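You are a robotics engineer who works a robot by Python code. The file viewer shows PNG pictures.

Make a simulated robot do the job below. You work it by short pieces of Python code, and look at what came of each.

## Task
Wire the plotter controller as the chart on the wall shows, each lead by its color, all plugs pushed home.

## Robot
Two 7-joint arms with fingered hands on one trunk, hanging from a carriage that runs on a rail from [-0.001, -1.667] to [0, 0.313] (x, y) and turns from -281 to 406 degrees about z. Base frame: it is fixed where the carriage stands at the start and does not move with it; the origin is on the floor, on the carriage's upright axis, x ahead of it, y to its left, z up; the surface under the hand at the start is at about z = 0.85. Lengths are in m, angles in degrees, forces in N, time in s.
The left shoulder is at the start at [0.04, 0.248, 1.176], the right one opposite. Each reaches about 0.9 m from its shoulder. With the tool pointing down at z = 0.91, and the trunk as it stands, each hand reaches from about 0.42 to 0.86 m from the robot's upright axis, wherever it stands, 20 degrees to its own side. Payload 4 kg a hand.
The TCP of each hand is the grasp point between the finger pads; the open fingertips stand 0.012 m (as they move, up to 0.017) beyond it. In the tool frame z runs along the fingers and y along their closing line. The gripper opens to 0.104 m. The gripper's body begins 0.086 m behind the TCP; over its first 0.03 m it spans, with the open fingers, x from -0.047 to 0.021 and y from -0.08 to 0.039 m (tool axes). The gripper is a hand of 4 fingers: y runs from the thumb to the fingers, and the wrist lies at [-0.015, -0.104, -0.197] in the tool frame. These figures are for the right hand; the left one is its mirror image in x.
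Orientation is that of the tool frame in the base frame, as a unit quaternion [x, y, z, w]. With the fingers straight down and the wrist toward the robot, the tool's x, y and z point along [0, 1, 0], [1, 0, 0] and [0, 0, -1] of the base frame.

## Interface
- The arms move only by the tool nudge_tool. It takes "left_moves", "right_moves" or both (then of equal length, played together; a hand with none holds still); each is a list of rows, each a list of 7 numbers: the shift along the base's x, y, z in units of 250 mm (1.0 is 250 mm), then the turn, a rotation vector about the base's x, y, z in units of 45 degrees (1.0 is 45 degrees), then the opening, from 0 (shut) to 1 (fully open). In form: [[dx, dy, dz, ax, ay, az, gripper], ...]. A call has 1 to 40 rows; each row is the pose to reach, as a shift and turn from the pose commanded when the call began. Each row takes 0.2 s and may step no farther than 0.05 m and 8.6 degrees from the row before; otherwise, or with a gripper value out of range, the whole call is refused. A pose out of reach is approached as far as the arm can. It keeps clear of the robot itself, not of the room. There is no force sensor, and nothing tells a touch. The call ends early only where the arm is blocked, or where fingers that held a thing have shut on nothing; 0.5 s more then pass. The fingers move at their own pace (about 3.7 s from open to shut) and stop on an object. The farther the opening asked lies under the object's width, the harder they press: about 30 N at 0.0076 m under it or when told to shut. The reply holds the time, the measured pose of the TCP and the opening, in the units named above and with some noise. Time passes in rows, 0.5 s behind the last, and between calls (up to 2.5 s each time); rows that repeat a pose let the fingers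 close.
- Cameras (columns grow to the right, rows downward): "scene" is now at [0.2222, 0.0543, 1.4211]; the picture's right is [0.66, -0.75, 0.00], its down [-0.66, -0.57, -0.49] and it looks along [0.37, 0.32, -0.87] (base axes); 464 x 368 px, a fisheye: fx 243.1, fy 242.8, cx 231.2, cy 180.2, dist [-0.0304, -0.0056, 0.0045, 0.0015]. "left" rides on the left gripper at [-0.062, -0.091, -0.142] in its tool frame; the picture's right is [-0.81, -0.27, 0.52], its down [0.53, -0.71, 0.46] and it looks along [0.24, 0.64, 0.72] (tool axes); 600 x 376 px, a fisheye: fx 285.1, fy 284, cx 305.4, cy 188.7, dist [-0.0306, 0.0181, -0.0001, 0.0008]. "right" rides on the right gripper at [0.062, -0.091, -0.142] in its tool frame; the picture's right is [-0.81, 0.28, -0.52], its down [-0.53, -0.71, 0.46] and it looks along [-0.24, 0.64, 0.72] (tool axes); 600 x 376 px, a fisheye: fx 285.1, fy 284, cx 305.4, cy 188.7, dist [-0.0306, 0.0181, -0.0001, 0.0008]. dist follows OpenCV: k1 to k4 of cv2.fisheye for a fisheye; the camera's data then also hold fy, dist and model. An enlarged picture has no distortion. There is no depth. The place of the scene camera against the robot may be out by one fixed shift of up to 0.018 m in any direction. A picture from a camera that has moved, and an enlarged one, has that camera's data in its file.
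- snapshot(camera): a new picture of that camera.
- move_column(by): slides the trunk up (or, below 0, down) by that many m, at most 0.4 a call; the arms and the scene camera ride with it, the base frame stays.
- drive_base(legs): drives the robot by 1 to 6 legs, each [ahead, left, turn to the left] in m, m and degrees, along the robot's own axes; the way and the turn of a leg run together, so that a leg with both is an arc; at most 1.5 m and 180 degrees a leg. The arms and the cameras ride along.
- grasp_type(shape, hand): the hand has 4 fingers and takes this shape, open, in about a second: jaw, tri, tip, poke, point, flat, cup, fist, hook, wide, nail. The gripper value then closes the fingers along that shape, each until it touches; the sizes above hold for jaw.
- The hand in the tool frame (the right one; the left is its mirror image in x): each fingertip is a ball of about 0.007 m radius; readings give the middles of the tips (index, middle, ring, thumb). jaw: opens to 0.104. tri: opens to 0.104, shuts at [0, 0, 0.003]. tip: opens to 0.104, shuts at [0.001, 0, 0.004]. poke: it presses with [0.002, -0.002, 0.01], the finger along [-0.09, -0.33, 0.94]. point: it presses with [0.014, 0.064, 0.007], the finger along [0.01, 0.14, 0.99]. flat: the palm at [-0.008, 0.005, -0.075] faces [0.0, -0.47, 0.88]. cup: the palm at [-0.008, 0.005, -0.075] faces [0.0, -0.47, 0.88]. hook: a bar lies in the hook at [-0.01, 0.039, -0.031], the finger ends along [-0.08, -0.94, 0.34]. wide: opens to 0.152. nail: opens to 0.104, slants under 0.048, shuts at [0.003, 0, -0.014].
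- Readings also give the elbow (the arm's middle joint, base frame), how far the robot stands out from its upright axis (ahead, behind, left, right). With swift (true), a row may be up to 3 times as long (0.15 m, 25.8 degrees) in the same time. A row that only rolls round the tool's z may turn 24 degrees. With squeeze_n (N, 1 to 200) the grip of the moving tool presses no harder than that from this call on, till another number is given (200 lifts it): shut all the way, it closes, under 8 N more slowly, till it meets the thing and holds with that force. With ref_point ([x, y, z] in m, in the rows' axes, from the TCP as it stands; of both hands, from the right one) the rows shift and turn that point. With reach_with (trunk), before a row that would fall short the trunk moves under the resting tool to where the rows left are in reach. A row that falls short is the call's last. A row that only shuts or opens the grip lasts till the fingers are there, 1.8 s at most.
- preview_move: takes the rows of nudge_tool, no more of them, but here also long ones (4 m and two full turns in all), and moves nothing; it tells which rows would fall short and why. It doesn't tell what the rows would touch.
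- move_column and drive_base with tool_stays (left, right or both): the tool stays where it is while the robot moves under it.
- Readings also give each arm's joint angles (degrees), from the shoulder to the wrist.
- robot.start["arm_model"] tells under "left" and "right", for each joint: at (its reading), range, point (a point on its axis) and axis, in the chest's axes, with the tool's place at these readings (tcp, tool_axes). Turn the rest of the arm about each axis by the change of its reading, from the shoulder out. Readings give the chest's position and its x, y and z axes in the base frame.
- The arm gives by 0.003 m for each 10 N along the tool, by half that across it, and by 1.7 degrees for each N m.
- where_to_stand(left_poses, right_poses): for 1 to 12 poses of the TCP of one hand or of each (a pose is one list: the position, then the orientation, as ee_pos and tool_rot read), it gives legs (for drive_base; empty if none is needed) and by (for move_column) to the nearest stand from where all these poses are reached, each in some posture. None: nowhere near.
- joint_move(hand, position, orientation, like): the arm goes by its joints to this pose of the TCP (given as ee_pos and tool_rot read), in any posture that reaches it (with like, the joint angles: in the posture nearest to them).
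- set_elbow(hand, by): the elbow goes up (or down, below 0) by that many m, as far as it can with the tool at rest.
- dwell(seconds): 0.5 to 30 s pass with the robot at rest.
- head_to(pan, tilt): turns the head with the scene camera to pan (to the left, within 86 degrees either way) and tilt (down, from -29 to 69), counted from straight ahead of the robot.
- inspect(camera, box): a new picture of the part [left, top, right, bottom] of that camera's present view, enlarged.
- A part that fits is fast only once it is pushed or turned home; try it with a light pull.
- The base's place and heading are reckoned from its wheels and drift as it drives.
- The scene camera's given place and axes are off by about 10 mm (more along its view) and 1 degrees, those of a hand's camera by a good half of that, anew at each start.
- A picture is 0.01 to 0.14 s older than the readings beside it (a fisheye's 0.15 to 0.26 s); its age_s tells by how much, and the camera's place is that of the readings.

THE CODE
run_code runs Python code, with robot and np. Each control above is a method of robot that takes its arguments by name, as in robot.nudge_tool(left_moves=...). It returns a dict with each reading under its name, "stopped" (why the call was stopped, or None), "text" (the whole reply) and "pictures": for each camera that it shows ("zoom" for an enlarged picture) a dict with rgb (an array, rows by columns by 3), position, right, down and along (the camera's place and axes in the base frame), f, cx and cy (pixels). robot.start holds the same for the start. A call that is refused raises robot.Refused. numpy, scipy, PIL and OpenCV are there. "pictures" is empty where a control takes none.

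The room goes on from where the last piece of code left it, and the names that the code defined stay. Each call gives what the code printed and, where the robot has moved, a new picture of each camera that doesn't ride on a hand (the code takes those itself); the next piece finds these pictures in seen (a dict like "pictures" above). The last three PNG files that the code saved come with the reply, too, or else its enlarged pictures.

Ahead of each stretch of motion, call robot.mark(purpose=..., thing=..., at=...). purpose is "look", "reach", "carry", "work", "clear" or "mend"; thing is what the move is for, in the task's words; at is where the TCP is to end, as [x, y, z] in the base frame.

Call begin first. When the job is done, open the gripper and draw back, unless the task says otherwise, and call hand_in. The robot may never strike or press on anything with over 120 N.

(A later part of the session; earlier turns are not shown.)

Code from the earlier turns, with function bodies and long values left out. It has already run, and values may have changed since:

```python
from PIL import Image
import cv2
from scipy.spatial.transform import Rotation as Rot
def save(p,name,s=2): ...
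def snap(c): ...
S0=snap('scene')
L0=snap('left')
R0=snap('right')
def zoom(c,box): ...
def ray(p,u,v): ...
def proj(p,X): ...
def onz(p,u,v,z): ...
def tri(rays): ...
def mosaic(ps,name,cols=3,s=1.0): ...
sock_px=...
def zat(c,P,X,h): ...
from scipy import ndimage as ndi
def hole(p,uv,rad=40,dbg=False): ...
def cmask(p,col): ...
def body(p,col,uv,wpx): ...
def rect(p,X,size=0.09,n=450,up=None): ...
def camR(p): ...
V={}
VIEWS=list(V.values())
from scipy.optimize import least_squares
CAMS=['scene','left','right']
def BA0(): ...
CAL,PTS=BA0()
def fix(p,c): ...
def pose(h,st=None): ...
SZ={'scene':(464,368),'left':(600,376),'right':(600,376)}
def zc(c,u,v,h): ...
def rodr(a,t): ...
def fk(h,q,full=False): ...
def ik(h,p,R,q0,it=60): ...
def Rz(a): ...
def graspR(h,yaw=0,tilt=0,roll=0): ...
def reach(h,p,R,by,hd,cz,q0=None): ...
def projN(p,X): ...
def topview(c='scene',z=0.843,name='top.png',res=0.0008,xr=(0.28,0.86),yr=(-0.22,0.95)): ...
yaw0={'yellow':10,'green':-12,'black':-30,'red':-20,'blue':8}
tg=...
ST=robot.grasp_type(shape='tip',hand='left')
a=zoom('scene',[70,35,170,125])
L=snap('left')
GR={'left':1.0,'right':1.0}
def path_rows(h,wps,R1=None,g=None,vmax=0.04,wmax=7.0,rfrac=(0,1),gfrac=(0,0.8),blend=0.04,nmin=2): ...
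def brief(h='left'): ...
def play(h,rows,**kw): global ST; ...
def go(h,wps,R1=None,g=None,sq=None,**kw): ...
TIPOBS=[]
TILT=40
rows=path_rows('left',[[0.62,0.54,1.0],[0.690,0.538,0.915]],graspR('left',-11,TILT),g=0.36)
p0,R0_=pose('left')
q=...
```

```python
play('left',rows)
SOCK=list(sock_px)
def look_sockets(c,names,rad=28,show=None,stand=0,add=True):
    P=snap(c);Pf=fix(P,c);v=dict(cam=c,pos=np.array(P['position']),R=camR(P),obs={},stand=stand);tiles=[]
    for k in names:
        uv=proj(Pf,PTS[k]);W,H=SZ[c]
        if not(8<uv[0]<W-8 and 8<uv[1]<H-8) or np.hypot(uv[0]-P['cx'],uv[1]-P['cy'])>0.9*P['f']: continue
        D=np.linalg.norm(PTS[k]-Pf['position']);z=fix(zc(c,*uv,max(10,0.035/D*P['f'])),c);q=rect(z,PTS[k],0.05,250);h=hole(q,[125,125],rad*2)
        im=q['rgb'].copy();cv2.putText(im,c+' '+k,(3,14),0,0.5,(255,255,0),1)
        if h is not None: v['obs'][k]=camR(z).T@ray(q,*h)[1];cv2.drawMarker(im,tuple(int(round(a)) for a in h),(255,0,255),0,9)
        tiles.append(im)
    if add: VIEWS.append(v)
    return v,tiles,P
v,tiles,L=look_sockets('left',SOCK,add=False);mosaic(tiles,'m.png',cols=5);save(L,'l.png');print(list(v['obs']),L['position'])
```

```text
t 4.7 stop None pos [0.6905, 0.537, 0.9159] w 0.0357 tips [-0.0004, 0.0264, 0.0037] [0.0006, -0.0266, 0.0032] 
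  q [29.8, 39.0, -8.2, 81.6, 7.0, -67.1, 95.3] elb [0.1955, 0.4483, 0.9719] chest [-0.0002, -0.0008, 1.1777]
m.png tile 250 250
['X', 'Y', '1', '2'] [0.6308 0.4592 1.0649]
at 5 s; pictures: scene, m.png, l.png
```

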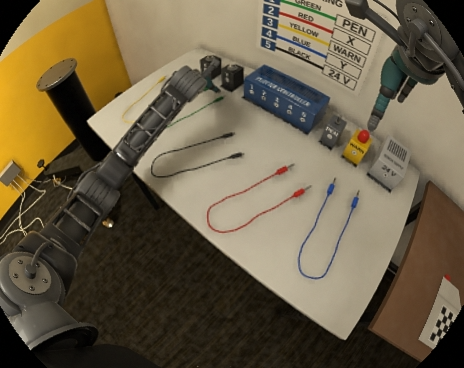

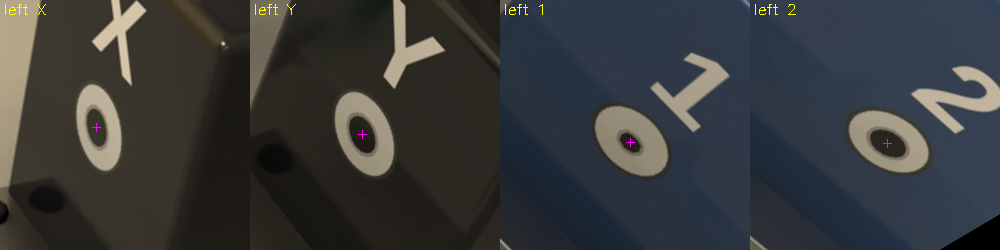

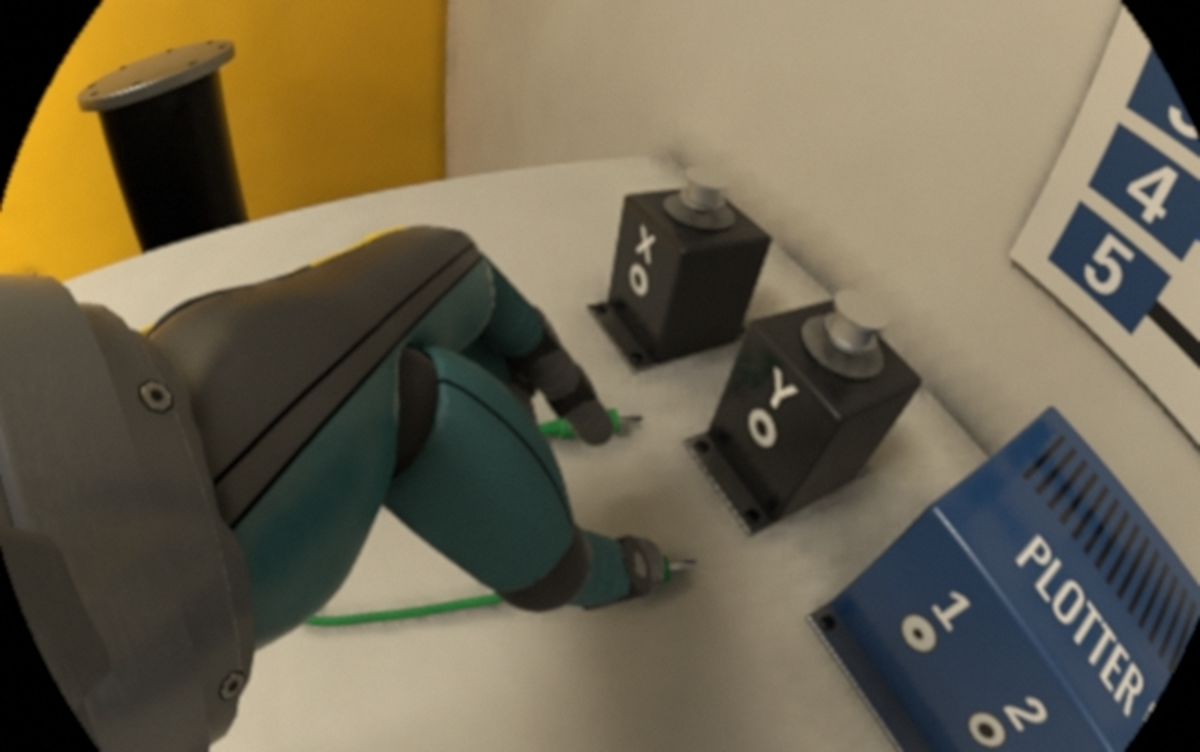

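```python
VIEWS.append(v)
STANDS={0:np.zeros(4)};STAND=0
def standT(s):
    e=STANDS[s] if not isinstance(s,np.ndarray) else s
    return Rot.from_rotvec([0,0,e[3]]).as_matrix(),e[:3]
def BA(verbose=True):
    global CAL,PTS
    names=sorted({n for v in VIEWS for n in v['obs']});sts=sorted({v['stand'] for v in VIEWS}-{0});nV=len(VIEWS)
    i1=18+3*len(names);i2=i1+4*len(sts)
    def f(x,dbg=False):
        res=[];P=dict(zip(names,x[18:i1].reshape(-1,3)));Sd=dict(zip(sts,x[i1:i2].reshape(-1,4)));Sd[0]=np.zeros(4);N=x[i2:].reshape(-1,6)
        for i,c in enumerate(CAMS):
            e=x[6*i:6*i+6];res+=[e[:3]/(0.01 if i==0 else 0.004),e[3:]/np.radians(0.7 if i==0 else 0.4)]
        for s in sts: res.append(Sd[s]/[0.01,0.01,0.0005,0.02])
        for v,nz in zip(VIEWS,N):
            e=x[6*CAMS.index(v['cam']):][:6]+nz;Rs,ts=standT(Sd[v['stand']]);R=Rs@v['R']@Rot.from_rotvec(e[3:]).as_matrix();o=Rs@(v['pos']+v['R']@e[:3])+ts
            res+=[nz[:3]/0.0003,nz[3:]/0.0008]
            for n,d in v['obs'].items():
                q=R.T@(P[n]-o);res.append((q/np.linalg.norm(q)-d)/(0.0003 if n in sock_px else 0.0015))
        for c,o,R,X,d in TIPOBS:
            e=x[6*CAMS.index(c):][:6];q=(R@Rot.from_rotvec(e[3:]).as_matrix()).T@(X-o-R@e[:3]);res.append((q-d*np.linalg.norm(q))/(0.001 if c=='scene' else 0.0006))
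        zs=np.array([P[n][2]-RB[n[:-1]] for n in names if n not in sock_px]);res.append((zs-zs.mean())/0.0007)
        zs=np.array([P[n][2] for n in SOCK]);res.append((zs-zs.mean())/0.0002)
        return np.concatenate(res)
    x0=np.r_[np.ravel([CAL[c] for c in CAMS]),np.ravel([PTS[n] for n in names]),np.ravel([STANDS.get(s,np.zeros(4)) for s in sts]),np.zeros(6*nV)]
    s=least_squares(f,x0,x_scale=0.001,loss='soft_l1',f_scale=2.0,max_nfev=25)
    sd=np.sqrt(np.diag(np.linalg.inv(s.jac.T@s.jac)))
    CAL=dict(zip(CAMS,s.x[:18].reshape(3,6)));PTS=dict(zip(names,s.x[18:i1].reshape(-1,3)));STANDS.update(dict(zip(sts,s.x[i1:i2].reshape(-1,4))))
    print('cost',s.cost,len(s.fun)-len(x0));print(s.x[:18].reshape(3,6),STANDS)
    if verbose:
        print(sd[:18].reshape(3,6));print('view noise',s.x[i2:].reshape(-1,6))
        for n,X,e in zip(names,s.x[18:i1].reshape(-1,3),sd[18:i1].reshape(-1,3)): print(n,X,e)
RB={'green':0.0065,'yellow':0.0065,'black':0.006,'red':0.0075,'blue':0.0075}
BA()
def fix(p,c):
    e=CAL[c];R0_=camR(p);Rs,ts=standT(STAND);R=Rs@R0_@Rot.from_rotvec(e[3:]).as_matrix();q=dict(p)
    q['position']=Rs@(np.array(p['position'])+R0_@e[:3])+ts;q['right'],q['down'],q['along']=R.T;return q
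def view(c,X,size=0.08,n=500):
    P=fix(snap(c),c);D=np.linalg.norm(X-P['position']);uv=proj(P,X)
    q=rect(fix(zc(c,*uv,max(8,0.55*size/D*P['f'])),c),X,size,n);q['cam']=c;return q
def wpose(h='left'):
    p,R=pose(h);Rs,ts=standT(STAND);return Rs@p+ts,Rs@R
def tips(h='left'):
    p,R=wpose(h);return [p+R@np.array(ST[h+'_fingertips'][j]) for j in (0,3)]
def drawtips(q,im,h='left'):
    for Y in tips(h):
        uv=proj(q,Y);cv2.circle(im,tuple(int(round(a)) for a in uv),int(0.007*q['f']/np.linalg.norm(Y-q['position'])),(0,255,255),1)
    return im
T=np.mean(tips(),0);qs=[view(c,T,0.09) for c in CAMS]+[view(c,PTS['green1'],0.08) for c in CAMS]
mosaic([drawtips(q,q['rgb'].copy()) for q in qs],'m.png')
```

```text
cost 27.494952004947113 152
[[ 0.0004 -0.019   0.0147  0.0048 -0.0048  0.0159]
 [-0.0019  0.0014  0.0017  0.0065  0.0061 -0.0071]
 [-0.0034 -0.0009 -0.0033 -0.0042 -0.0024 -0.0076]] {0: array([0., 0., 0., 0.])}
[[0.0016 0.0012 0.0009 0.0024 0.0024 0.002 ]
 [0.0006 0.0008 0.0011 0.0016 0.0018 0.0024]
 [0.0006 0.0009 0.0009 0.0033 0.002  0.0015]]
view noise [[ 0.0001  0.      0.     -0.0001  0.0006  0.0001]
 [-0.0002  0.0001  0.     -0.0007 -0.001  -0.0031]
 [ 0.     -0.     -0.0001  0.      0.     -0.0001]
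 [-0.      0.0002 -0.0001  0.0003  0.0007  0.0026]]
1 [0.7784 0.4436 0.8865] [0.0009 0.0005 0.0013]
2 [0.7786 0.3935 0.8865] [0.0009 0.0005 0.0013]
24V [ 0.7791 -0.0697  0.8865] [0.0017 0.001  0.0013]
3 [0.7785 0.3432 0.8865] [0.001  0.0005 0.0013]
4 [0.7785 0.2929 0.8865] [0.0011 0.0005 0.0013]
5 [0.7786 0.2426 0.8865] [0.0011 0.0005 0.0013]
PEN [0.7787 0.1419 0.8865] [0.0013 0.0006 0.0013]
WARN [0.7788 0.0513 0.8865] [0.0014 0.0007 0.0013]
X [0.7779 0.6645 0.8865] [0.0009 0.0008 0.0013]
Y [0.7781 0.554  0.8866] [0.0008 0.0006 0.0013]
black0 [0.5959 0.3943 0.852 ] [0.001  0.0007 0.0016]
black1 [0.5547 0.3255 0.8521] [0.001  0.0007 0.0016]
blue0 [0.6388 0.054  0.8535] [0.0014 0.0009 0.0016]
blue1 [ 0.6503 -0.026   0.8535] [0.0015 0.0011 0.0016]
green0 [0.7237 0.6078 0.8525] [0.0014 0.0016 0.0016]
green1 [0.7062 0.5295 0.8526] [0.0012 0.0009 0.0016]
red0 [0.5979 0.1958 0.8535] [0.0011 0.0007 0.0016]
red1 [0.5696 0.1204 0.8534] [0.0012 0.0007 0.0016]
yellow0 [0.6623 0.8058 0.8525] [0.0022 0.003  0.0016]
yellow1 [0.675  0.7265 0.8525] [0.0021 0.0027 0.0016]
m.png tile 500 500
at 5 s; pictures: m.png
```

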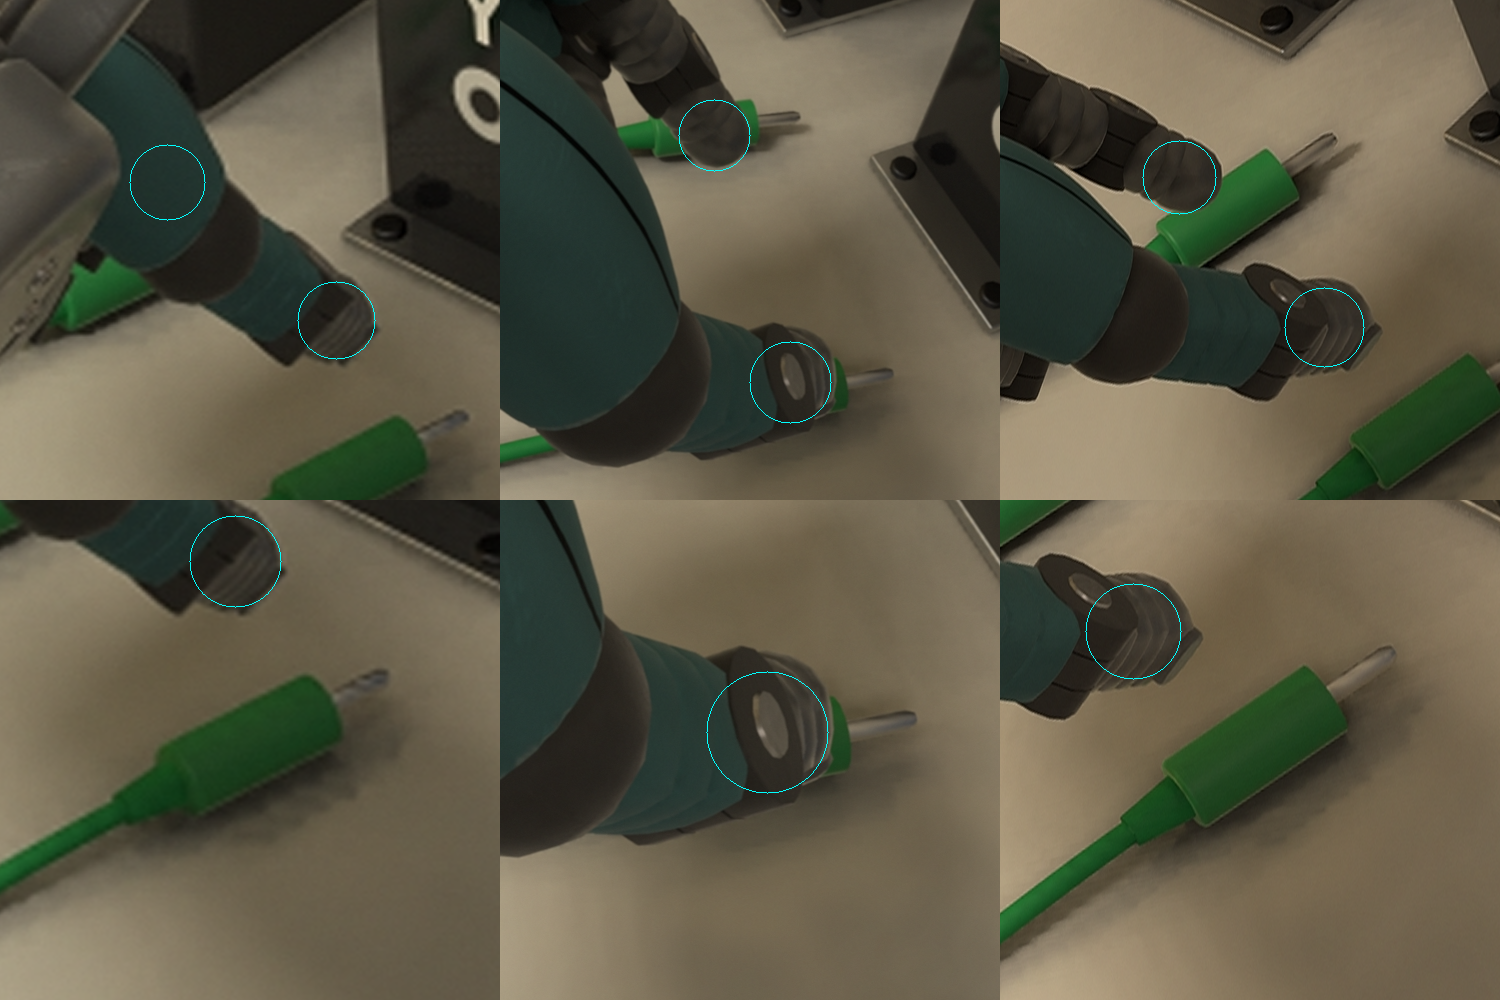

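```python
DIM={'green':[0.0063,0.029,0.00175,0.014],'yellow':[0.0063,0.029,0.00175,0.014],'black':[0.006,0.029,0.00275,0.0095],'red':[0.0073,0.029,0.00317,0.030],'blue':[0.0073,0.029,0.00317,0.030]}
def axis(x): return np.array([np.cos(x[3])*np.cos(x[4]),np.sin(x[3])*np.cos(x[4]),np.sin(x[4])])
def contour(q,x,dim):
    rb,Lb,rp,Lp=dim;F=np.array(x[:3]);a=axis(x);o=q['position'];w=o-F;sa=w@a;w=w-sa*a;d=np.linalg.norm(w);e1=w/d;e2=np.cross(a,e1);P=[];N=[];K=[]
    for sg in (1,-1):
        for r,ss,k in ((rb,np.linspace(-Lb+0.002,-0.001,18),0),(rp,np.linspace(max(0.0015,-sa/d*rb+0.001),Lp-1.5*rp,10),2)):
            n=r/d*e1+sg*np.sqrt(1-(r/d)**2)*e2
            for s in ss: P.append(F+s*a+r*n);N.append(n);K.append(k)
    for C,sg,k in ((F,1,1),(F-Lb*a,-1,4)):
        near=(o-C)@a*sg<0
        for t in np.radians(np.linspace(-62,62,14)):
            if (not near or k==4) and abs(np.sin(t))*rb<(rp+0.0006 if k==1 else 0.0046): continue
            n=np.cos(t)*e1*(1 if near else -1)+np.sin(t)*e2;tg=np.cross(a,n);m=np.cross(tg,o-C);m/=np.linalg.norm(m)
            P.append(C+rb*n);N.append(m*np.sign(m@a)*sg);K.append(k)
    C=F+(Lp-rp)*a;vv=(o-C)/np.linalg.norm(o-C);ap=a-(a@vv)*vv;ap/=np.linalg.norm(ap)
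    for t in np.radians(np.linspace(-40,40,5)):
        n=np.cos(t)*ap+np.sin(t)*e2;P.append(C+rp*n);N.append(n);K.append(3)
    P=np.array(P);uv=projN(q,P);n=projN(q,P+1e-4*np.array(N))-uv
    return uv,n/np.linalg.norm(n,axis=1)[:,None],np.array(K),P
def cmask(p,col):
    rgb=ndi.gaussian_filter(np.asarray(p['rgb']).astype(float),(1,1,0));R,G,B=rgb[...,0],rgb[...,1],rgb[...,2]
    if col=='red': return (R>1.9*G)&(R>1.9*B)&(R>45)
    if col=='green': return (G>1.4*R)&(G>1.5*B)&(G>30)
    if col=='blue': return (B>1.6*R)&(B>1.45*G)&(B>45)
    if col=='yellow': return (R>2.8*B)&(G>2.2*B)&(R>70)
    if col=='black': return rgb.max(2)<62
def hidden(q,P,hand='left'):
    p,R=wpose(hand);ft=np.array(ST[hand+'_fingertips']);sx=-1 if hand=='left' else 1;B=[]
    for t,base in ((ft[0],[sx*0.012,0.036,-0.07]),(ft[3],[0,-0.045,-0.08])):
        for u in np.linspace(0,1,16): B.append((p+R@(t+(np.array(base)-t)*u),0.0082+0.012*u))
    d=P-q['position'];D=np.linalg.norm(d,axis=1);d/=D[:,None];h=np.zeros(len(P),bool)
    for c,r in B:
        w=c-q['position'];t=d@w;h|=(np.linalg.norm(w-d*t[:,None],axis=1)<r)&(t<D)
    return h
def edges(q,x,dim,col,win,mode):
    uv,n,K,P=contour(q,x,dim);pxm=q['f']/np.linalg.norm(x[:3]-q['position']);w=win*pxm;s=np.arange(-w-4,w+4.01,0.5);tg=n[:,::-1]*[1,-1]
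    G=uv[:,None,None,:]+n[:,None,None,:]*s[None,:,None,None]+tg[:,None,None,:]*np.array([-2,0,2.])[None,None,:,None]
    samp=lambda im:ndi.map_coordinates(im,[G[...,1],G[...,0]],order=1,mode='nearest').mean(2)
    if 'm'+col not in q: q['m'+col]=cmask(q,col).astype(float)
    M=samp(q['m'+col]);ok=~hidden(q,P);isb=np.isin(K,(0,1,4))
    if mode=='mask':
        g=-ndi.gaussian_filter1d(M,4,axis=1,order=1);ok&=isb&(g.max(1)>0.05)
    else:
        C=np.stack([samp(q['rgb'][...,k].astype(float)) for k in range(3)],-1);g=np.linalg.norm(ndi.gaussian_filter1d(C,2.5,axis=1,order=1),axis=2)
        ok&=(g[:,8:-8].max(1)>1.0)&(~isb|(M[:,:4].mean(1)>0.5))
    g=g*(1-0.25*(s/w)**2);g[:,:8]=0;g[:,-8:]=0;i=g.argmax(1);ok&=(i>8)&(i<len(s)-9)
    return uv+n*s[i][:,None],n,ok,K,pxm
def fitplug(qs,col,x0,prior=None,fitdim=False,wins=((0.004,'mask'),(0.002,'mask'),(0.001,'mask'),(0.0006,'g'),(0.0004,'g')),vs=0.0004,shift=None):
    x=np.array(x0,float);dim=np.array(DIM[col]);sh=np.zeros((len(qs),2))
    def sq(q,s): 
        r=dict(q);pxm=q['f']/np.linalg.norm(x[:3]-q['position']);r['cx']+=s[0]*pxm;r['cy']+=s[1]*pxm;return r
    for q in qs: q['m'+col]=cmask(q,col).astype(float)
    vs=np.ones(len(qs))*vs
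    for win,mode in wins:
        E=[edges(sq(q,s),x,dim,col,win,mode) for q,s in zip(qs,sh)];fd=fitdim and mode=='g'
        def f(z):
            r=[]
            for q,s,(t,n,ok,K,pxm) in zip(qs,z[9:].reshape(-1,2),E):
                uv=contour(sq(q,s),z[:5],z[5:9])[0]
                if len(uv)!=len(t): uv=t
                r.append((((uv-t)*n).sum(1)/pxm/np.array([1,1,1.3,2.5,2.5])[K])[ok]/(win/4 if mode=='mask' else 0.00012))
            r+=[(z[9:].reshape(-1,2)/vs[:,None]).ravel(),(z[5:9]-DIM[col])/(0.002 if fd else 1e-6),(z[:5]-x0)/[0.02,0.02,0.02,0.3,0.3]]
            if prior: r.append(np.array(prior(z[:5])))
            return np.concatenate(r)
        s=least_squares(f,np.r_[x,dim,sh.ravel()],loss='cauchy',f_scale=1.5,x_scale=np.r_[[1e-3]*3,.03,.03,[1e-3]*(4+sh.size)]);x,dim,sh=s.x[:5],s.x[5:9],s.x[9:].reshape(-1,2)
    tiles=[]
    for q,s_,(t,n,ok,K,pxm) in zip(qs,sh,E):
        im=q['rgb'].copy()
        for u,o_ in zip(contour(sq(q,s_),x,dim)[0],ok): cv2.circle(im,(int(u[0]*16),int(u[1]*16)),16,(255,255,255) if o_ else (255,0,255),-1,cv2.LINE_AA,4)
        tiles.append(im)
    print(col,'front',x[:3],'yaw,pitch',np.degrees(x[3:]).round(1),'edges',[int(e[2].sum()) for e in E],'shift mm',(sh*1000).round(2).tolist(),'rms %.2f'%np.sqrt(np.median(s.fun**2)),dim if fitdim else '')
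    return x,tiles,dim
TZ=0.8465
def ontable(col): return lambda x:[(x[2]-TZ-DIM[col][0])/0.0005,x[4]/0.01]
PL={};tl=[]
for k in ['green1','green0','black0','red0','red1','blue0']:
    col=k[:-1];yw=np.radians(yaw0[col]);x0=np.r_[PTS[k]+0.016*axis([0,0,0,yw,0]),yw,0]
    PL[k],t,d=fitplug([view(c,x0[:3],0.085,400) for c in ('scene','right')],col,x0,ontable(col),True);tl+=t
mosaic(tl,'m.png',cols=4)
```

```text
green front [0.7218 0.5262 0.8528] yaw,pitch [-12.  -0.] edges [30, 52] shift mm [[-0.0, 0.0], [0.0, 0.0]] rms 0.00 [0.0063 0.029  0.0018 0.014 ]
green front [0.7341 0.5994 0.8528] yaw,pitch [-2.3  0. ] edges [0, 15] shift mm [[0.0, 0.0], [0.0, 0.0]] rms 0.23 [0.0069 0.029  0.0017 0.014 ]
black front [0.6094 0.3871 0.8525] yaw,pitch [-31.1  -0.6] edges [77, 66] shift mm [[-0.25, -0.3], [0.26, 0.29]] rms 0.32 [0.006  0.0294 0.0028 0.0097]
red front [0.6115 0.1909 0.8537] yaw,pitch [-20.8   0.1] edges [80, 80] shift mm [[-0.35, -0.14], [0.4, 0.1]] rms 0.15 [0.0075 0.0281 0.0031 0.0303]
red front [0.5831 0.1155 0.8536] yaw,pitch [-20.9   0.3] edges [81, 80] shift mm [[-0.25, -0.07], [0.26, -0.02]] rms 0.33 [0.0074 0.028  0.0031 0.0302]
blue front [0.6533 0.0564 0.8539] yaw,pitch [7.6 0.1] edges [81, 77] shift mm [[-0.23, -0.06], [0.28, 0.09]] rms 0.14 [0.0073 0.028  0.003  0.0298]
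m.png tile 400 400
at 5 s; pictures: m.png
```

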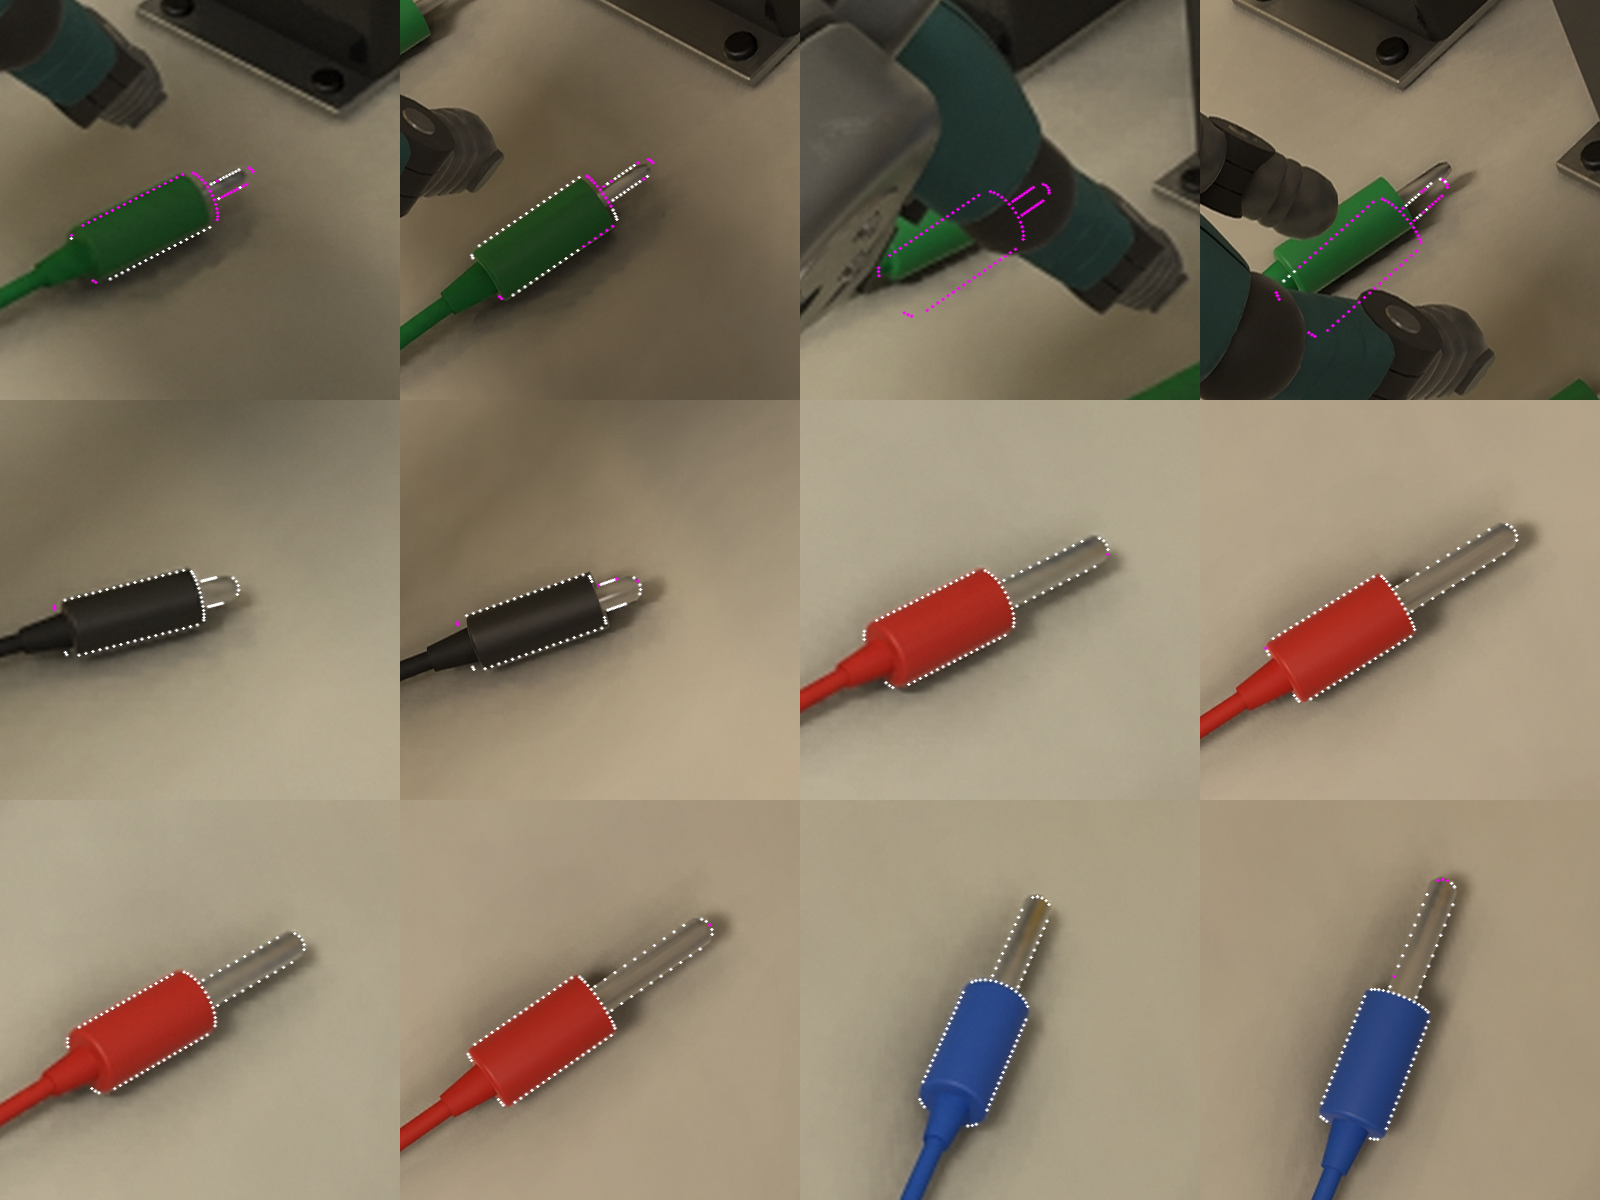

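```python
DIM={'green':[0.0063,0.028,0.00175,0.014],'yellow':[0.0063,0.028,0.00175,0.014],'black':[0.006,0.028,0.00275,0.0095],'red':[0.0074,0.028,0.0031,0.030],'blue':[0.0074,0.028,0.0031,0.030]}
def contour(q,x,dim):
    rb,Lb,rp,Lp=dim;F=np.array(x[:3]);a=axis(x);o=q['position'];w=o-F;sa=w@a;w=w-sa*a;d=np.linalg.norm(w);e1=w/d;e2=np.cross(a,e1);P=[];N=[];K=[]
    for sg in (1,-1):
        for r,ss,k in ((rb,np.linspace(-Lb+0.002,-0.001,18),0),(rp,np.linspace(min(Lp-1.6*rp,max(0.0015,-sa/d*rb+0.001)),Lp-1.5*rp,10),2)):
            n=r/d*e1+sg*np.sqrt(1-(r/d)**2)*e2;P.append(F+ss[:,None]*a+r*n);N.append(np.tile(n,(len(ss),1)));K+=[k]*len(ss)
    for C,sg,k,ts in ((F,1,1,np.linspace(-66,66,14)),(F-Lb*a,-1,4,np.array([-62,-55,-48,48,55,62.]))):
        near=(o-C)@a*sg<0;t=np.radians(ts)[:,None]
        n=np.cos(t)*e1*(1 if near else -1)+np.sin(t)*e2;m=np.cross(np.cross(a,n),o-C);m/=np.linalg.norm(m,axis=1)[:,None]
        P.append(C+rb*n);N.append(m*np.sign(m@a)[:,None]*sg);K+=[k]*len(ts)
    C=F+(Lp-rp)*a;vv=(o-C)/np.linalg.norm(o-C);ap=a-(a@vv)*vv;ap/=np.linalg.norm(ap);t=np.radians(np.linspace(-40,40,5))[:,None]
    n=np.cos(t)*ap+np.sin(t)*e2;P.append(C+rp*n);N.append(n);K+=[3]*5
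    P=np.vstack(P);uv=projN(q,P);n=projN(q,P+1e-4*np.vstack(N))-uv
    return uv,n/np.linalg.norm(n,axis=1)[:,None],np.array(K),P
def fitplug(qs,col,x0,prior=None,fitdim=False,wins=((0.005,'mask'),(0.0025,'mask'),(0.0012,'mask'),(0.0007,'g'),(0.0004,'g')),vs=0.0004):
    global FITCOV,FITSH
    x0=np.array(x0,float);x=x0.copy();dim=np.array(DIM[col]);sh=np.zeros((len(qs),2));vs=np.ones(len(qs))*vs
    def sq(q,s): 
        r=dict(q);pxm=q['f']/np.linalg.norm(x[:3]-q['position']);r['cx']+=s[0]*pxm;r['cy']+=s[1]*pxm;return r
    for q in qs: q['m'+col]=cmask(q,col).astype(float)
    for win,mode in wins:
        E=[edges(sq(q,s),x,dim,col,win,mode) for q,s in zip(qs,sh)];fd=fitdim and mode=='g';ne=sum(int(e[2].sum()) for e in E)
        def f(z):
            r=[]
            for q,s,(t,n,ok,K,pxm) in zip(qs,z[9:].reshape(-1,2),E):
                uv=contour(sq(q,s),z[:5],z[5:9])[0];sg=0.00006+0.0002*q['f']/pxm
                r.append((((uv-t)*n).sum(1)/pxm/np.array([1,1,1.3,2.5,2.5])[K])[ok]/(win/3 if mode=='mask' else sg))
            r+=[(z[9:].reshape(-1,2)/vs[:,None]).ravel(),(z[5:9]-DIM[col])/(0.001 if fd else 1e-6),(z[:5]-x0)/[0.02,0.02,0.02,0.3,0.3]]
            if prior: r.append(np.array(prior(z[:5])))
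            return np.concatenate(r)
        z=np.r_[x,dim,sh.ravel()]
        for it in range(2):
            r=f(z);J=np.stack([(f(z+1e-6*e)-r)/1e-6 for e in np.eye(len(z))],1);dz=np.zeros(len(z))
            for k in range(12):
                w=np.ones(len(r));w[:ne]=1/(1+((r+J@dz)[:ne]/1.5)**2);Hs=J.T@(J*w[:,None]);dz=-np.linalg.solve(Hs,J.T@(w*r))
            z=z+dz
        x,dim,sh=z[:5],z[5:9],z[9:].reshape(-1,2)
    tiles=[];FITCOV=np.linalg.inv(Hs)[:5,:5];FITSH=sh
    for q,s_,(t,n,ok,K,pxm) in zip(qs,sh,E):
        im=q['rgb'].copy()
        for u,o_ in zip(contour(sq(q,s_),x,dim)[0],ok): cv2.circle(im,(int(u[0]*16),int(u[1]*16)),14,(255,255,255) if o_ else (255,0,255),-1,cv2.LINE_AA,4)
        tiles.append(im)
    sd=np.sqrt(np.diag(FITCOV))
    print(col,'front',x[:3],'yaw,pitch',np.degrees(x[3:]).round(1),'sd',(sd[:3]*1000).round(1),np.degrees(sd[3:]).round(1),'edges',[int(e[2].sum()) for e in E],'shift mm',(sh*1000).round(2).tolist(),dim if fitdim else '')
    return x,tiles,dim
tl=[]
for k in ['green1','black0','black1','blue1']:
    col=k[:-1];yw=np.radians(yaw0[col]);x0=np.r_[PTS[k]+0.015*axis([0,0,0,yw,0]),yw,0]
    PL[k],t,d=fitplug([view(c,x0[:3],0.075,400) for c in (CAMS if k=='green1' else ('scene','right'))],col,x0,ontable(col),True);tl+=t;print(d*1000)
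mosaic(tl,'m.png',cols=4)
```

```text
green front [0.7203 0.5264 0.8528] yaw,pitch [-12.4   0.1] sd [0.3 0.4 0.4] [0.4 0.4] edges [77, 35, 81] shift mm [[-0.68, -0.17], [0.27, 0.25], [0.36, 0.02]] [0.0064 0.0277 0.0017 0.014 ]
[ 6.3545 27.6777  1.6745 14.0018]
black front [0.6087 0.3861 0.8523] yaw,pitch [-32.5   0.3] sd [0.4 0.4 0.5] [0.3 0.5] edges [49, 73] shift mm [[0.05, 0.41], [-0.07, -0.37]] [0.0061 0.0285 0.0024 0.0099]
[ 6.1402 28.4566  2.3747  9.9083]
black front [0.5676 0.3183 0.8526] yaw,pitch [-31.   -0.4] sd [0.3 0.4 0.5] [0.3 0.5] edges [64, 72] shift mm [[-0.18, -0.28], [0.19, 0.26]] [0.0061 0.0279 0.0028 0.0097]
[ 6.098  27.9276  2.7692  9.6961]
blue front [ 0.6647 -0.0236  0.8539] yaw,pitch [7.7 0.1] sd [0.4 0.3 0.5] [0.2 0.5] edges [80, 80] shift mm [[-0.18, -0.03], [0.19, 0.02]] [0.0073 0.028  0.003  0.0301]
[ 7.2583 27.977   3.0411 30.1489]
m.png tile 400 400
at 5 s; pictures: m.png
```

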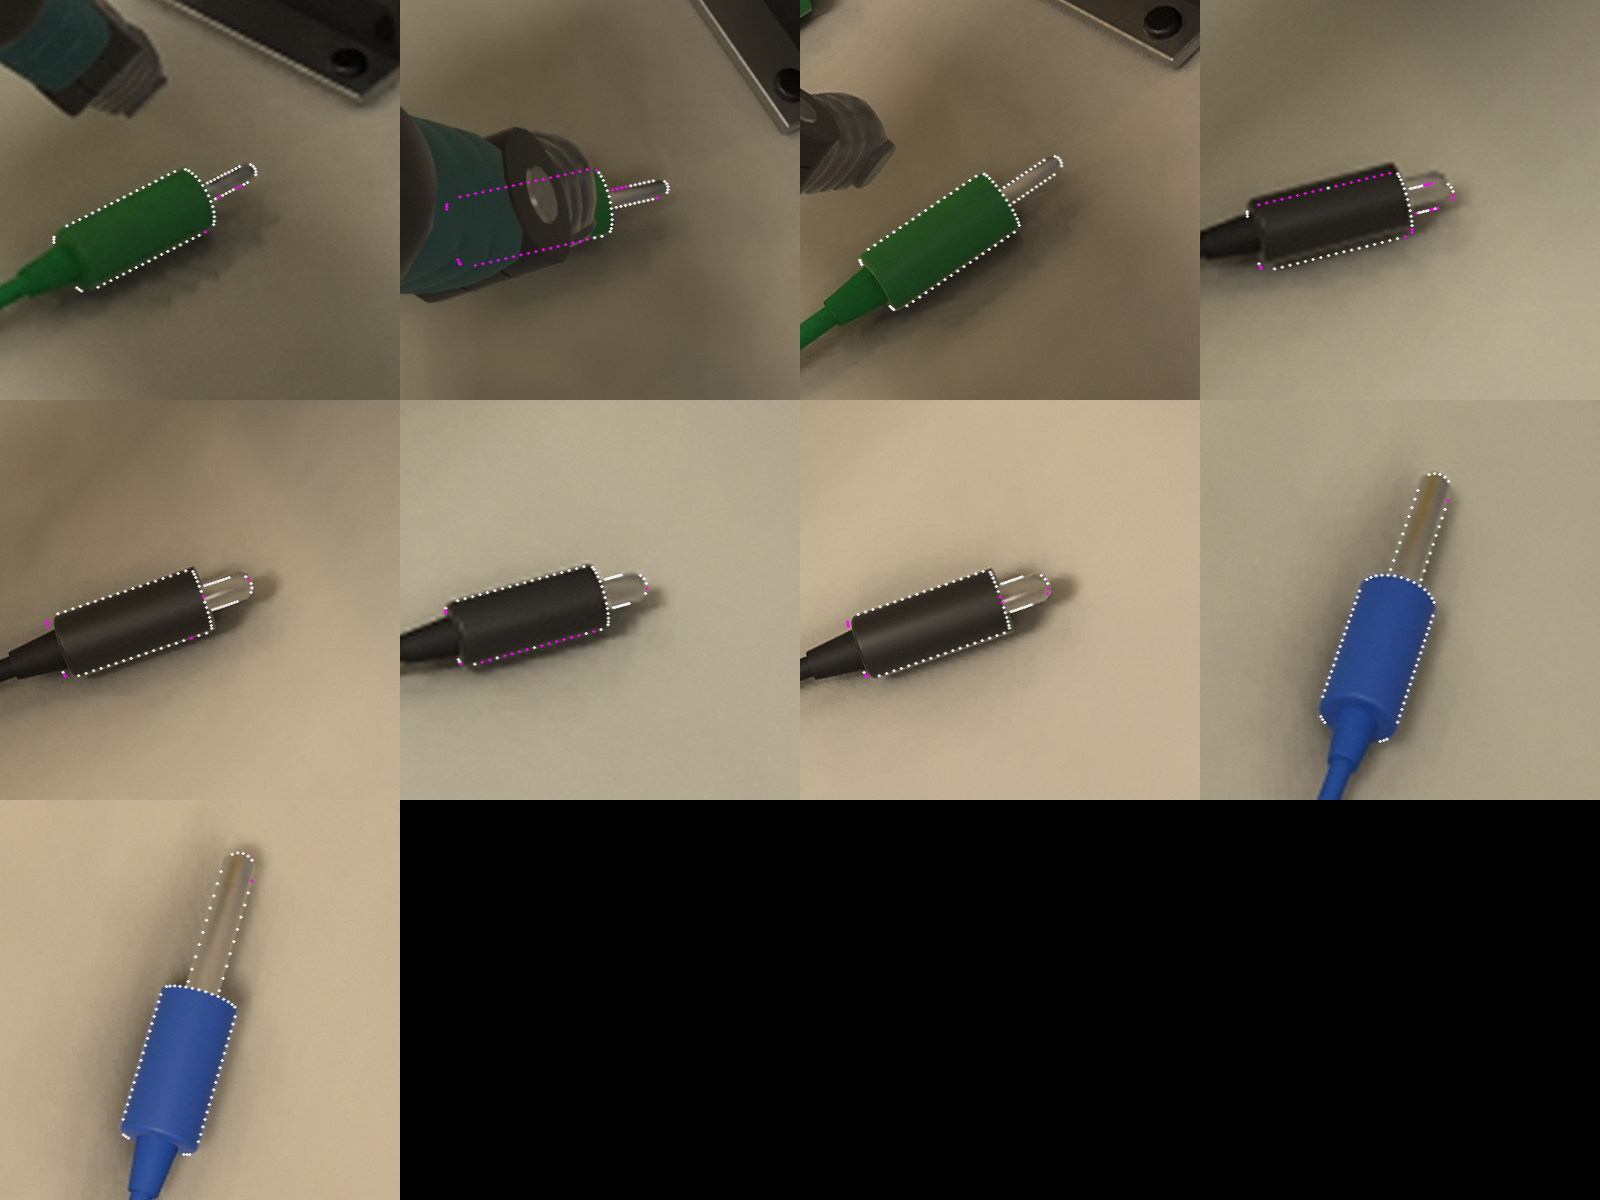

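```python
DIM['green'][0]=DIM['yellow'][0]=0.00635
PINCH=np.array([0.0,0,0.0037])
def tobase(p,R=None):
    Rs,ts=standT(STAND);return (Rs.T@(np.array(p)-ts)) if R is None else (Rs.T@(np.array(p)-ts),Rs.T@R)
def wgo(wps,R=None,h='left',**kw):
    go(h,[tobase(w) for w in wps],None if R is None else standT(STAND)[0].T@R,**kw)
def grasp_pose(x,back=0.016,dz=0.008):
    R=graspR('left',np.degrees(x[3]),TILT);c=x[:3]-back*axis(x);c[2]=TZ+dz;return c-R@PINCH,R
p,R=grasp_pose(PL['green1']);print(p)
wgo([p+[0,0,0.025],p],R,g=0.24,vmax=0.018,rfrac=(0,0.7),gfrac=(0,0.6))
T=np.mean(tips(),0);print(tips());qs=[view(c,T+[0.008,0,0],0.075) for c in CAMS]
x,t,d=fitplug(qs,'green',PL['green1'],ontable('green'))
mosaic([drawtips(q,i) for q,i in zip(qs,t)],'m.png')
v,tiles,L=look_sockets('left',SOCK,add=False);mosaic(tiles,'n.png',cols=5)
```

```text
[0.7023 0.5304 0.8573]
t 6.2 stop None pos [0.7028, 0.5329, 0.862] w 0.022 tips [-0.0012, 0.0166, 0.0043] [-0.0011, -0.0187, 0.0034] 
  q [29.1, 36.6, -10.8, 75.0, 4.4, -59.0, 97.6] elb [0.196, 0.4371, 0.9593] chest [0.0002, -0.0003, 1.1773]
[array([0.7099, 0.5483, 0.8596]), array([0.7018, 0.514 , 0.86  ])]
green front [0.7225 0.5302 0.8528] yaw,pitch [-12.7   0.2] sd [0.4 0.4 0.4] [0.3 0.4] edges [38, 60, 52] shift mm [[-0.43, -0.31], [-0.05, 0.24], [0.45, 0.12]] 
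m.png tile 500 500
n.png tile 250 250
at 6 s; pictures: scene, m.png, n.png
```

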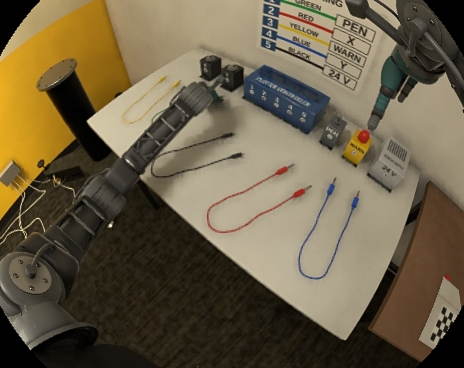

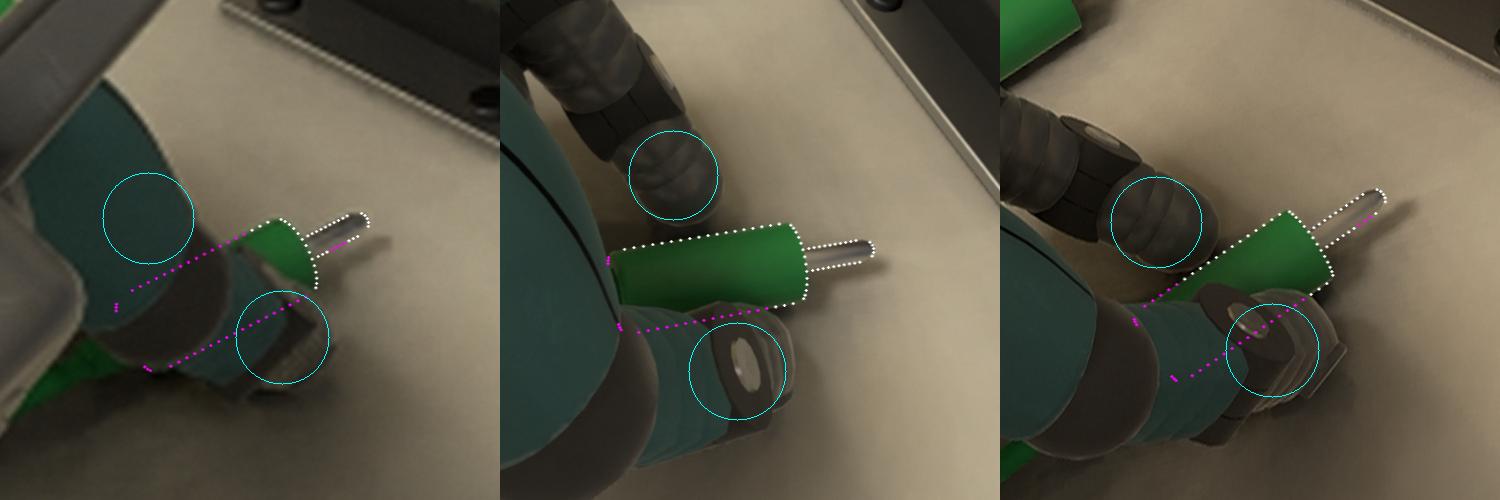

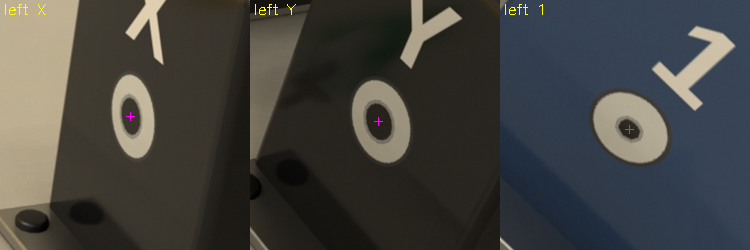

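```python
VIEWS.append(v)
import inspect as _i
for c in ('scene','right'):
    vv,tiles,P=look_sockets(c,SOCK[1:],add=True);print(c,list(vv['obs']),vv['pos'],Rot.from_matrix(vv['R']@V[c]['R'].T).as_rotvec(degrees=True))
print(Rot.from_matrix(pose('left')[1]@R.T).as_rotvec(degrees=True))
VN=[0.0004,0.002]
def BA(verbose=True):
    global CAL,PTS,TZ
    names=sorted({n for v in VIEWS for n in v['obs']});sts=sorted({v['stand'] for v in VIEWS}-{0});nV=len(VIEWS)
    i1=18+3*len(names);i2=i1+4*len(sts);ix={n:i for i,n in enumerate(names)}
    VD=[(np.array([ix[n] for n in v['obs']],int),np.array(list(v['obs'].values())).reshape(-1,3),np.array([0.0003 if n in SOCK else 0.0015 for n in v['obs']])) for v in VIEWS]
    def f(x):
        res=[];P=x[18:i1].reshape(-1,3);Sd=dict(zip(sts,x[i1:i2].reshape(-1,4)));Sd[0]=np.zeros(4);N=x[i2:].reshape(-1,6)
        for i,c in enumerate(CAMS):
            e=x[6*i:6*i+6];res+=[e[:3]/(0.01 if i==0 else 0.004),e[3:]/np.radians(0.7 if i==0 else 0.4)]
        for s in sts: res.append(Sd[s]/[0.01,0.01,0.0003,0.02])
        for v,nz,(ii,dd,ss) in zip(VIEWS,N,VD):
            e=x[6*CAMS.index(v['cam']):][:6]+nz;Rs,ts=standT(Sd[v['stand']]);R=Rs@v['R']@cv2.Rodrigues(e[3:])[0];o=Rs@(v['pos']+v['R']@e[:3])+ts
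            q=(P[ii]-o)@R;res+=[nz[:3]/VN[0],nz[3:]/VN[1],((q/np.linalg.norm(q,axis=1)[:,None]-dd)/ss[:,None]).ravel()]
        for c,o,R,X,d in TIPOBS:
            e=x[6*CAMS.index(c):][:6];q=(R@cv2.Rodrigues(e[3:])[0]).T@(X-o-R@e[:3]);res.append((q-d*np.linalg.norm(q))/0.002)
        zs=np.array([P[ix[n]][2]-DIM[n[:-1]][0] for n in names if n not in SOCK]);res.append((zs-zs.mean())/0.0007);res.append([(zs.mean()-0.8505)/0.001])
        zs=np.array([P[ix[n]][2] for n in SOCK]);res.append((zs-zs.mean())/0.0002)
        return np.concatenate(res)
    x0=np.r_[np.ravel([CAL[c] for c in CAMS]),np.ravel([PTS[n] for n in names]),np.ravel([STANDS.get(s,np.zeros(4)) for s in sts]),np.zeros(6*nV)];x=x0
    for it in range(3):
        r=f(x);J=np.stack([(f(x+1e-6*e)-r)/1e-6 for e in np.eye(len(x))],1);dx=np.zeros(len(x))
        for k in range(15):
            w=1/np.sqrt(1+((r+J@dx)/2.5)**2) if k else np.ones(len(r));Hs=J.T@(J*w[:,None]);dx=-np.linalg.solve(Hs,J.T@(w*r))
        x=x+dx
    r=f(x);sd=np.sqrt(np.diag(np.linalg.inv(Hs)))
    CAL=dict(zip(CAMS,x[:18].reshape(3,6)));PTS=dict(zip(names,x[18:i1].reshape(-1,3)));STANDS.update(dict(zip(sts,x[i1:i2].reshape(-1,4))))
    TZ=np.mean([PTS[n][2]-DIM[n[:-1]][0] for n in names if n not in SOCK])
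    print('chi2',(r**2).sum().round(1),len(r)-len(x),'max',np.abs(r).max().round(1),'TZ',TZ);print(x[:18].reshape(3,6),STANDS)
    if verbose:
        print(sd[:18].reshape(3,6));print('view noise',x[i2:].reshape(-1,6))
        for n,X,e in zip(names,x[18:i1].reshape(-1,3),sd[18:i1].reshape(-1,3)): print(n,X,e)
BA()
qs=[view(c,T+[0.008,0,0],0.075) for c in CAMS]
x,t,d=fitplug(qs,'green',x+[-0.002,-0.003,0.004,0,0],ontable('green'),True)
mosaic([drawtips(q,i) for q,i in zip(qs,t)],'m.png')
```

```text
scene ['Y', '1', '2', '3', '4', '5', 'PEN', 'WARN', '24V'] [0.2226 0.0547 1.4213] [ 0.0288 -0.0297  0.0047]
right ['1', '2', '3', '4', '5', 'PEN', 'WARN', '24V'] [0.5021 0.1192 1.342 ] [ 0.0279 -0.0368  0.0106]
[ 0.1489 -0.3862  0.11  ]
chi2 54.8 213 max 4.0 TZ 0.8504393890013745
[[ 0.0009 -0.0182  0.0159  0.0077 -0.0056  0.0155]
 [-0.0018 -0.0006 -0.001   0.0033  0.0036 -0.0074]
 [-0.0032 -0.0011 -0.0045 -0.0048 -0.0037 -0.0058]] {0: array([0., 0., 0., 0.])}
[[0.0021 0.0019 0.0016 0.0035 0.0031 0.0029]
 [0.0009 0.0008 0.001  0.002  0.0025 0.0026]
 [0.0012 0.0015 0.0012 0.0043 0.0027 0.0024]]
view noise [[ 0.     -0.0001  0.0001  0.0004  0.0004  0.0003]
 [ 0.     -0.0001 -0.      0.0009 -0.0004 -0.0022]
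 [-0.0001 -0.0001 -0.      0.0001 -0.0001 -0.0002]
 [-0.0002  0.     -0.0008  0.0016  0.0022  0.0081]
 [ 0.0001  0.      0.0009 -0.0022 -0.0017 -0.0034]
 [ 0.      0.     -0.     -0.0001  0.0004  0.0004]
 [ 0.      0.     -0.0001 -0.0004 -0.0002 -0.0003]]
1 [0.7762 0.4428 0.8905] [0.001  0.0008 0.001 ]
2 [0.7762 0.3929 0.8904] [0.0011 0.0008 0.001 ]
24V [ 0.7758 -0.0671  0.8905] [0.0021 0.0014 0.001 ]
3 [0.7761 0.3428 0.8905] [0.0012 0.0008 0.001 ]
4 [0.776  0.2928 0.8905] [0.0012 0.0008 0.001 ]
5 [0.776  0.2428 0.8905] [0.0013 0.0009 0.001 ]
PEN [0.7759 0.1428 0.8905] [0.0016 0.001  0.001 ]
WARN [0.7758 0.0529 0.8905] [0.0018 0.0011 0.001 ]
X [0.7763 0.663  0.8905] [0.001  0.0009 0.001 ]
Y [0.7762 0.5529 0.8905] [0.001  0.0008 0.001 ]
black0 [0.5945 0.3937 0.8564] [0.0012 0.0008 0.0011]
black1 [0.5534 0.3252 0.8565] [0.0012 0.0008 0.0011]
blue0 [0.6368 0.0557 0.8579] [0.0018 0.0012 0.0011]
blue1 [ 0.6481 -0.0237  0.8579] [0.002  0.0014 0.0011]
green0 [0.722  0.6064 0.8568] [0.0015 0.0016 0.0011]
green1 [0.7044 0.5285 0.8568] [0.0013 0.001  0.0011]
red0 [0.5963 0.1964 0.8578] [0.0014 0.0009 0.0011]
red1 [0.568  0.1215 0.8578] [0.0016 0.001  0.0011]
yellow0 [0.6612 0.8038 0.8568] [0.0023 0.003  0.0011]
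yellow1 [0.6737 0.7246 0.8568] [0.0022 0.0026 0.0011]
green front [0.7208 0.5291 0.8567] yaw,pitch [-12.9   0.3] sd [0.4 0.4 0.4] [0.3 0.4] edges [38, 60, 55] shift mm [[-0.37, -0.02], [-0.03, 0.11], [0.4, -0.03]] [0.0063 0.028  0.0017 0.0138]
m.png tile 500 500
at 6 s; pictures: m.png
```

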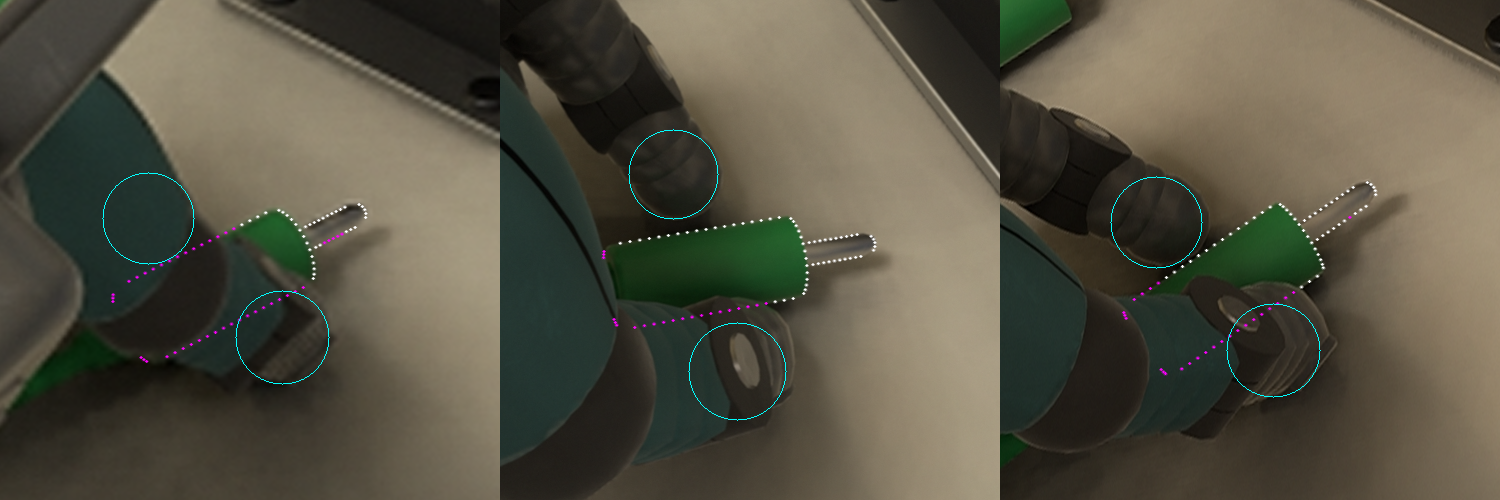

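```python
r=robot.snapshot(camera='left');print(r.keys(),r['text'])
del VIEWS[3:5]
v,tiles,L=look_sockets('left',SOCK,add=True);print(list(v['obs']));BA(False)
def rel(ds,gs,h='left',**kw):
    gs=np.ones(len(ds))*gs;play(h,[list(np.array(d[:3])/0.25)+(list(np.array(d[3:])/45) if len(d)>3 else [0,0,0])+[float(g)] for d,g in zip(ds,gs)],**kw)
d=[0.0002,0.0025,0.004]
rel([d,d],[0.22,0.0])
```

```text
dict_keys(['stopped', 'text', 'taken', 'pictures']) taken
['X', 'Y', '1']
chi2 21.3 201 max 1.8 TZ 0.850736247444719
[[ 0.0014 -0.0176  0.0169  0.0094 -0.0059  0.0155]
 [-0.0005 -0.0002 -0.0007  0.0049  0.0005 -0.01  ]
 [-0.0032 -0.0007 -0.0041 -0.0042 -0.0039 -0.0046]] {0: array([0., 0., 0., 0.])}
t 7.3 stop None pos [0.7027, 0.5338, 0.8649] w 0.0156 tips [-0.003, 0.0081, 0.0014] [-0.003, -0.0057, 0.0002] 
  q [29.4, 36.8, -10.6, 75.0, 4.8, -59.4, 97.0] elb [0.1954, 0.4367, 0.9626] chest [0.0, -0.0005, 1.1772]
at 7 s; pictures: scene, 197_zoom.png, 198_zoom.png, 199_zoom.png
```

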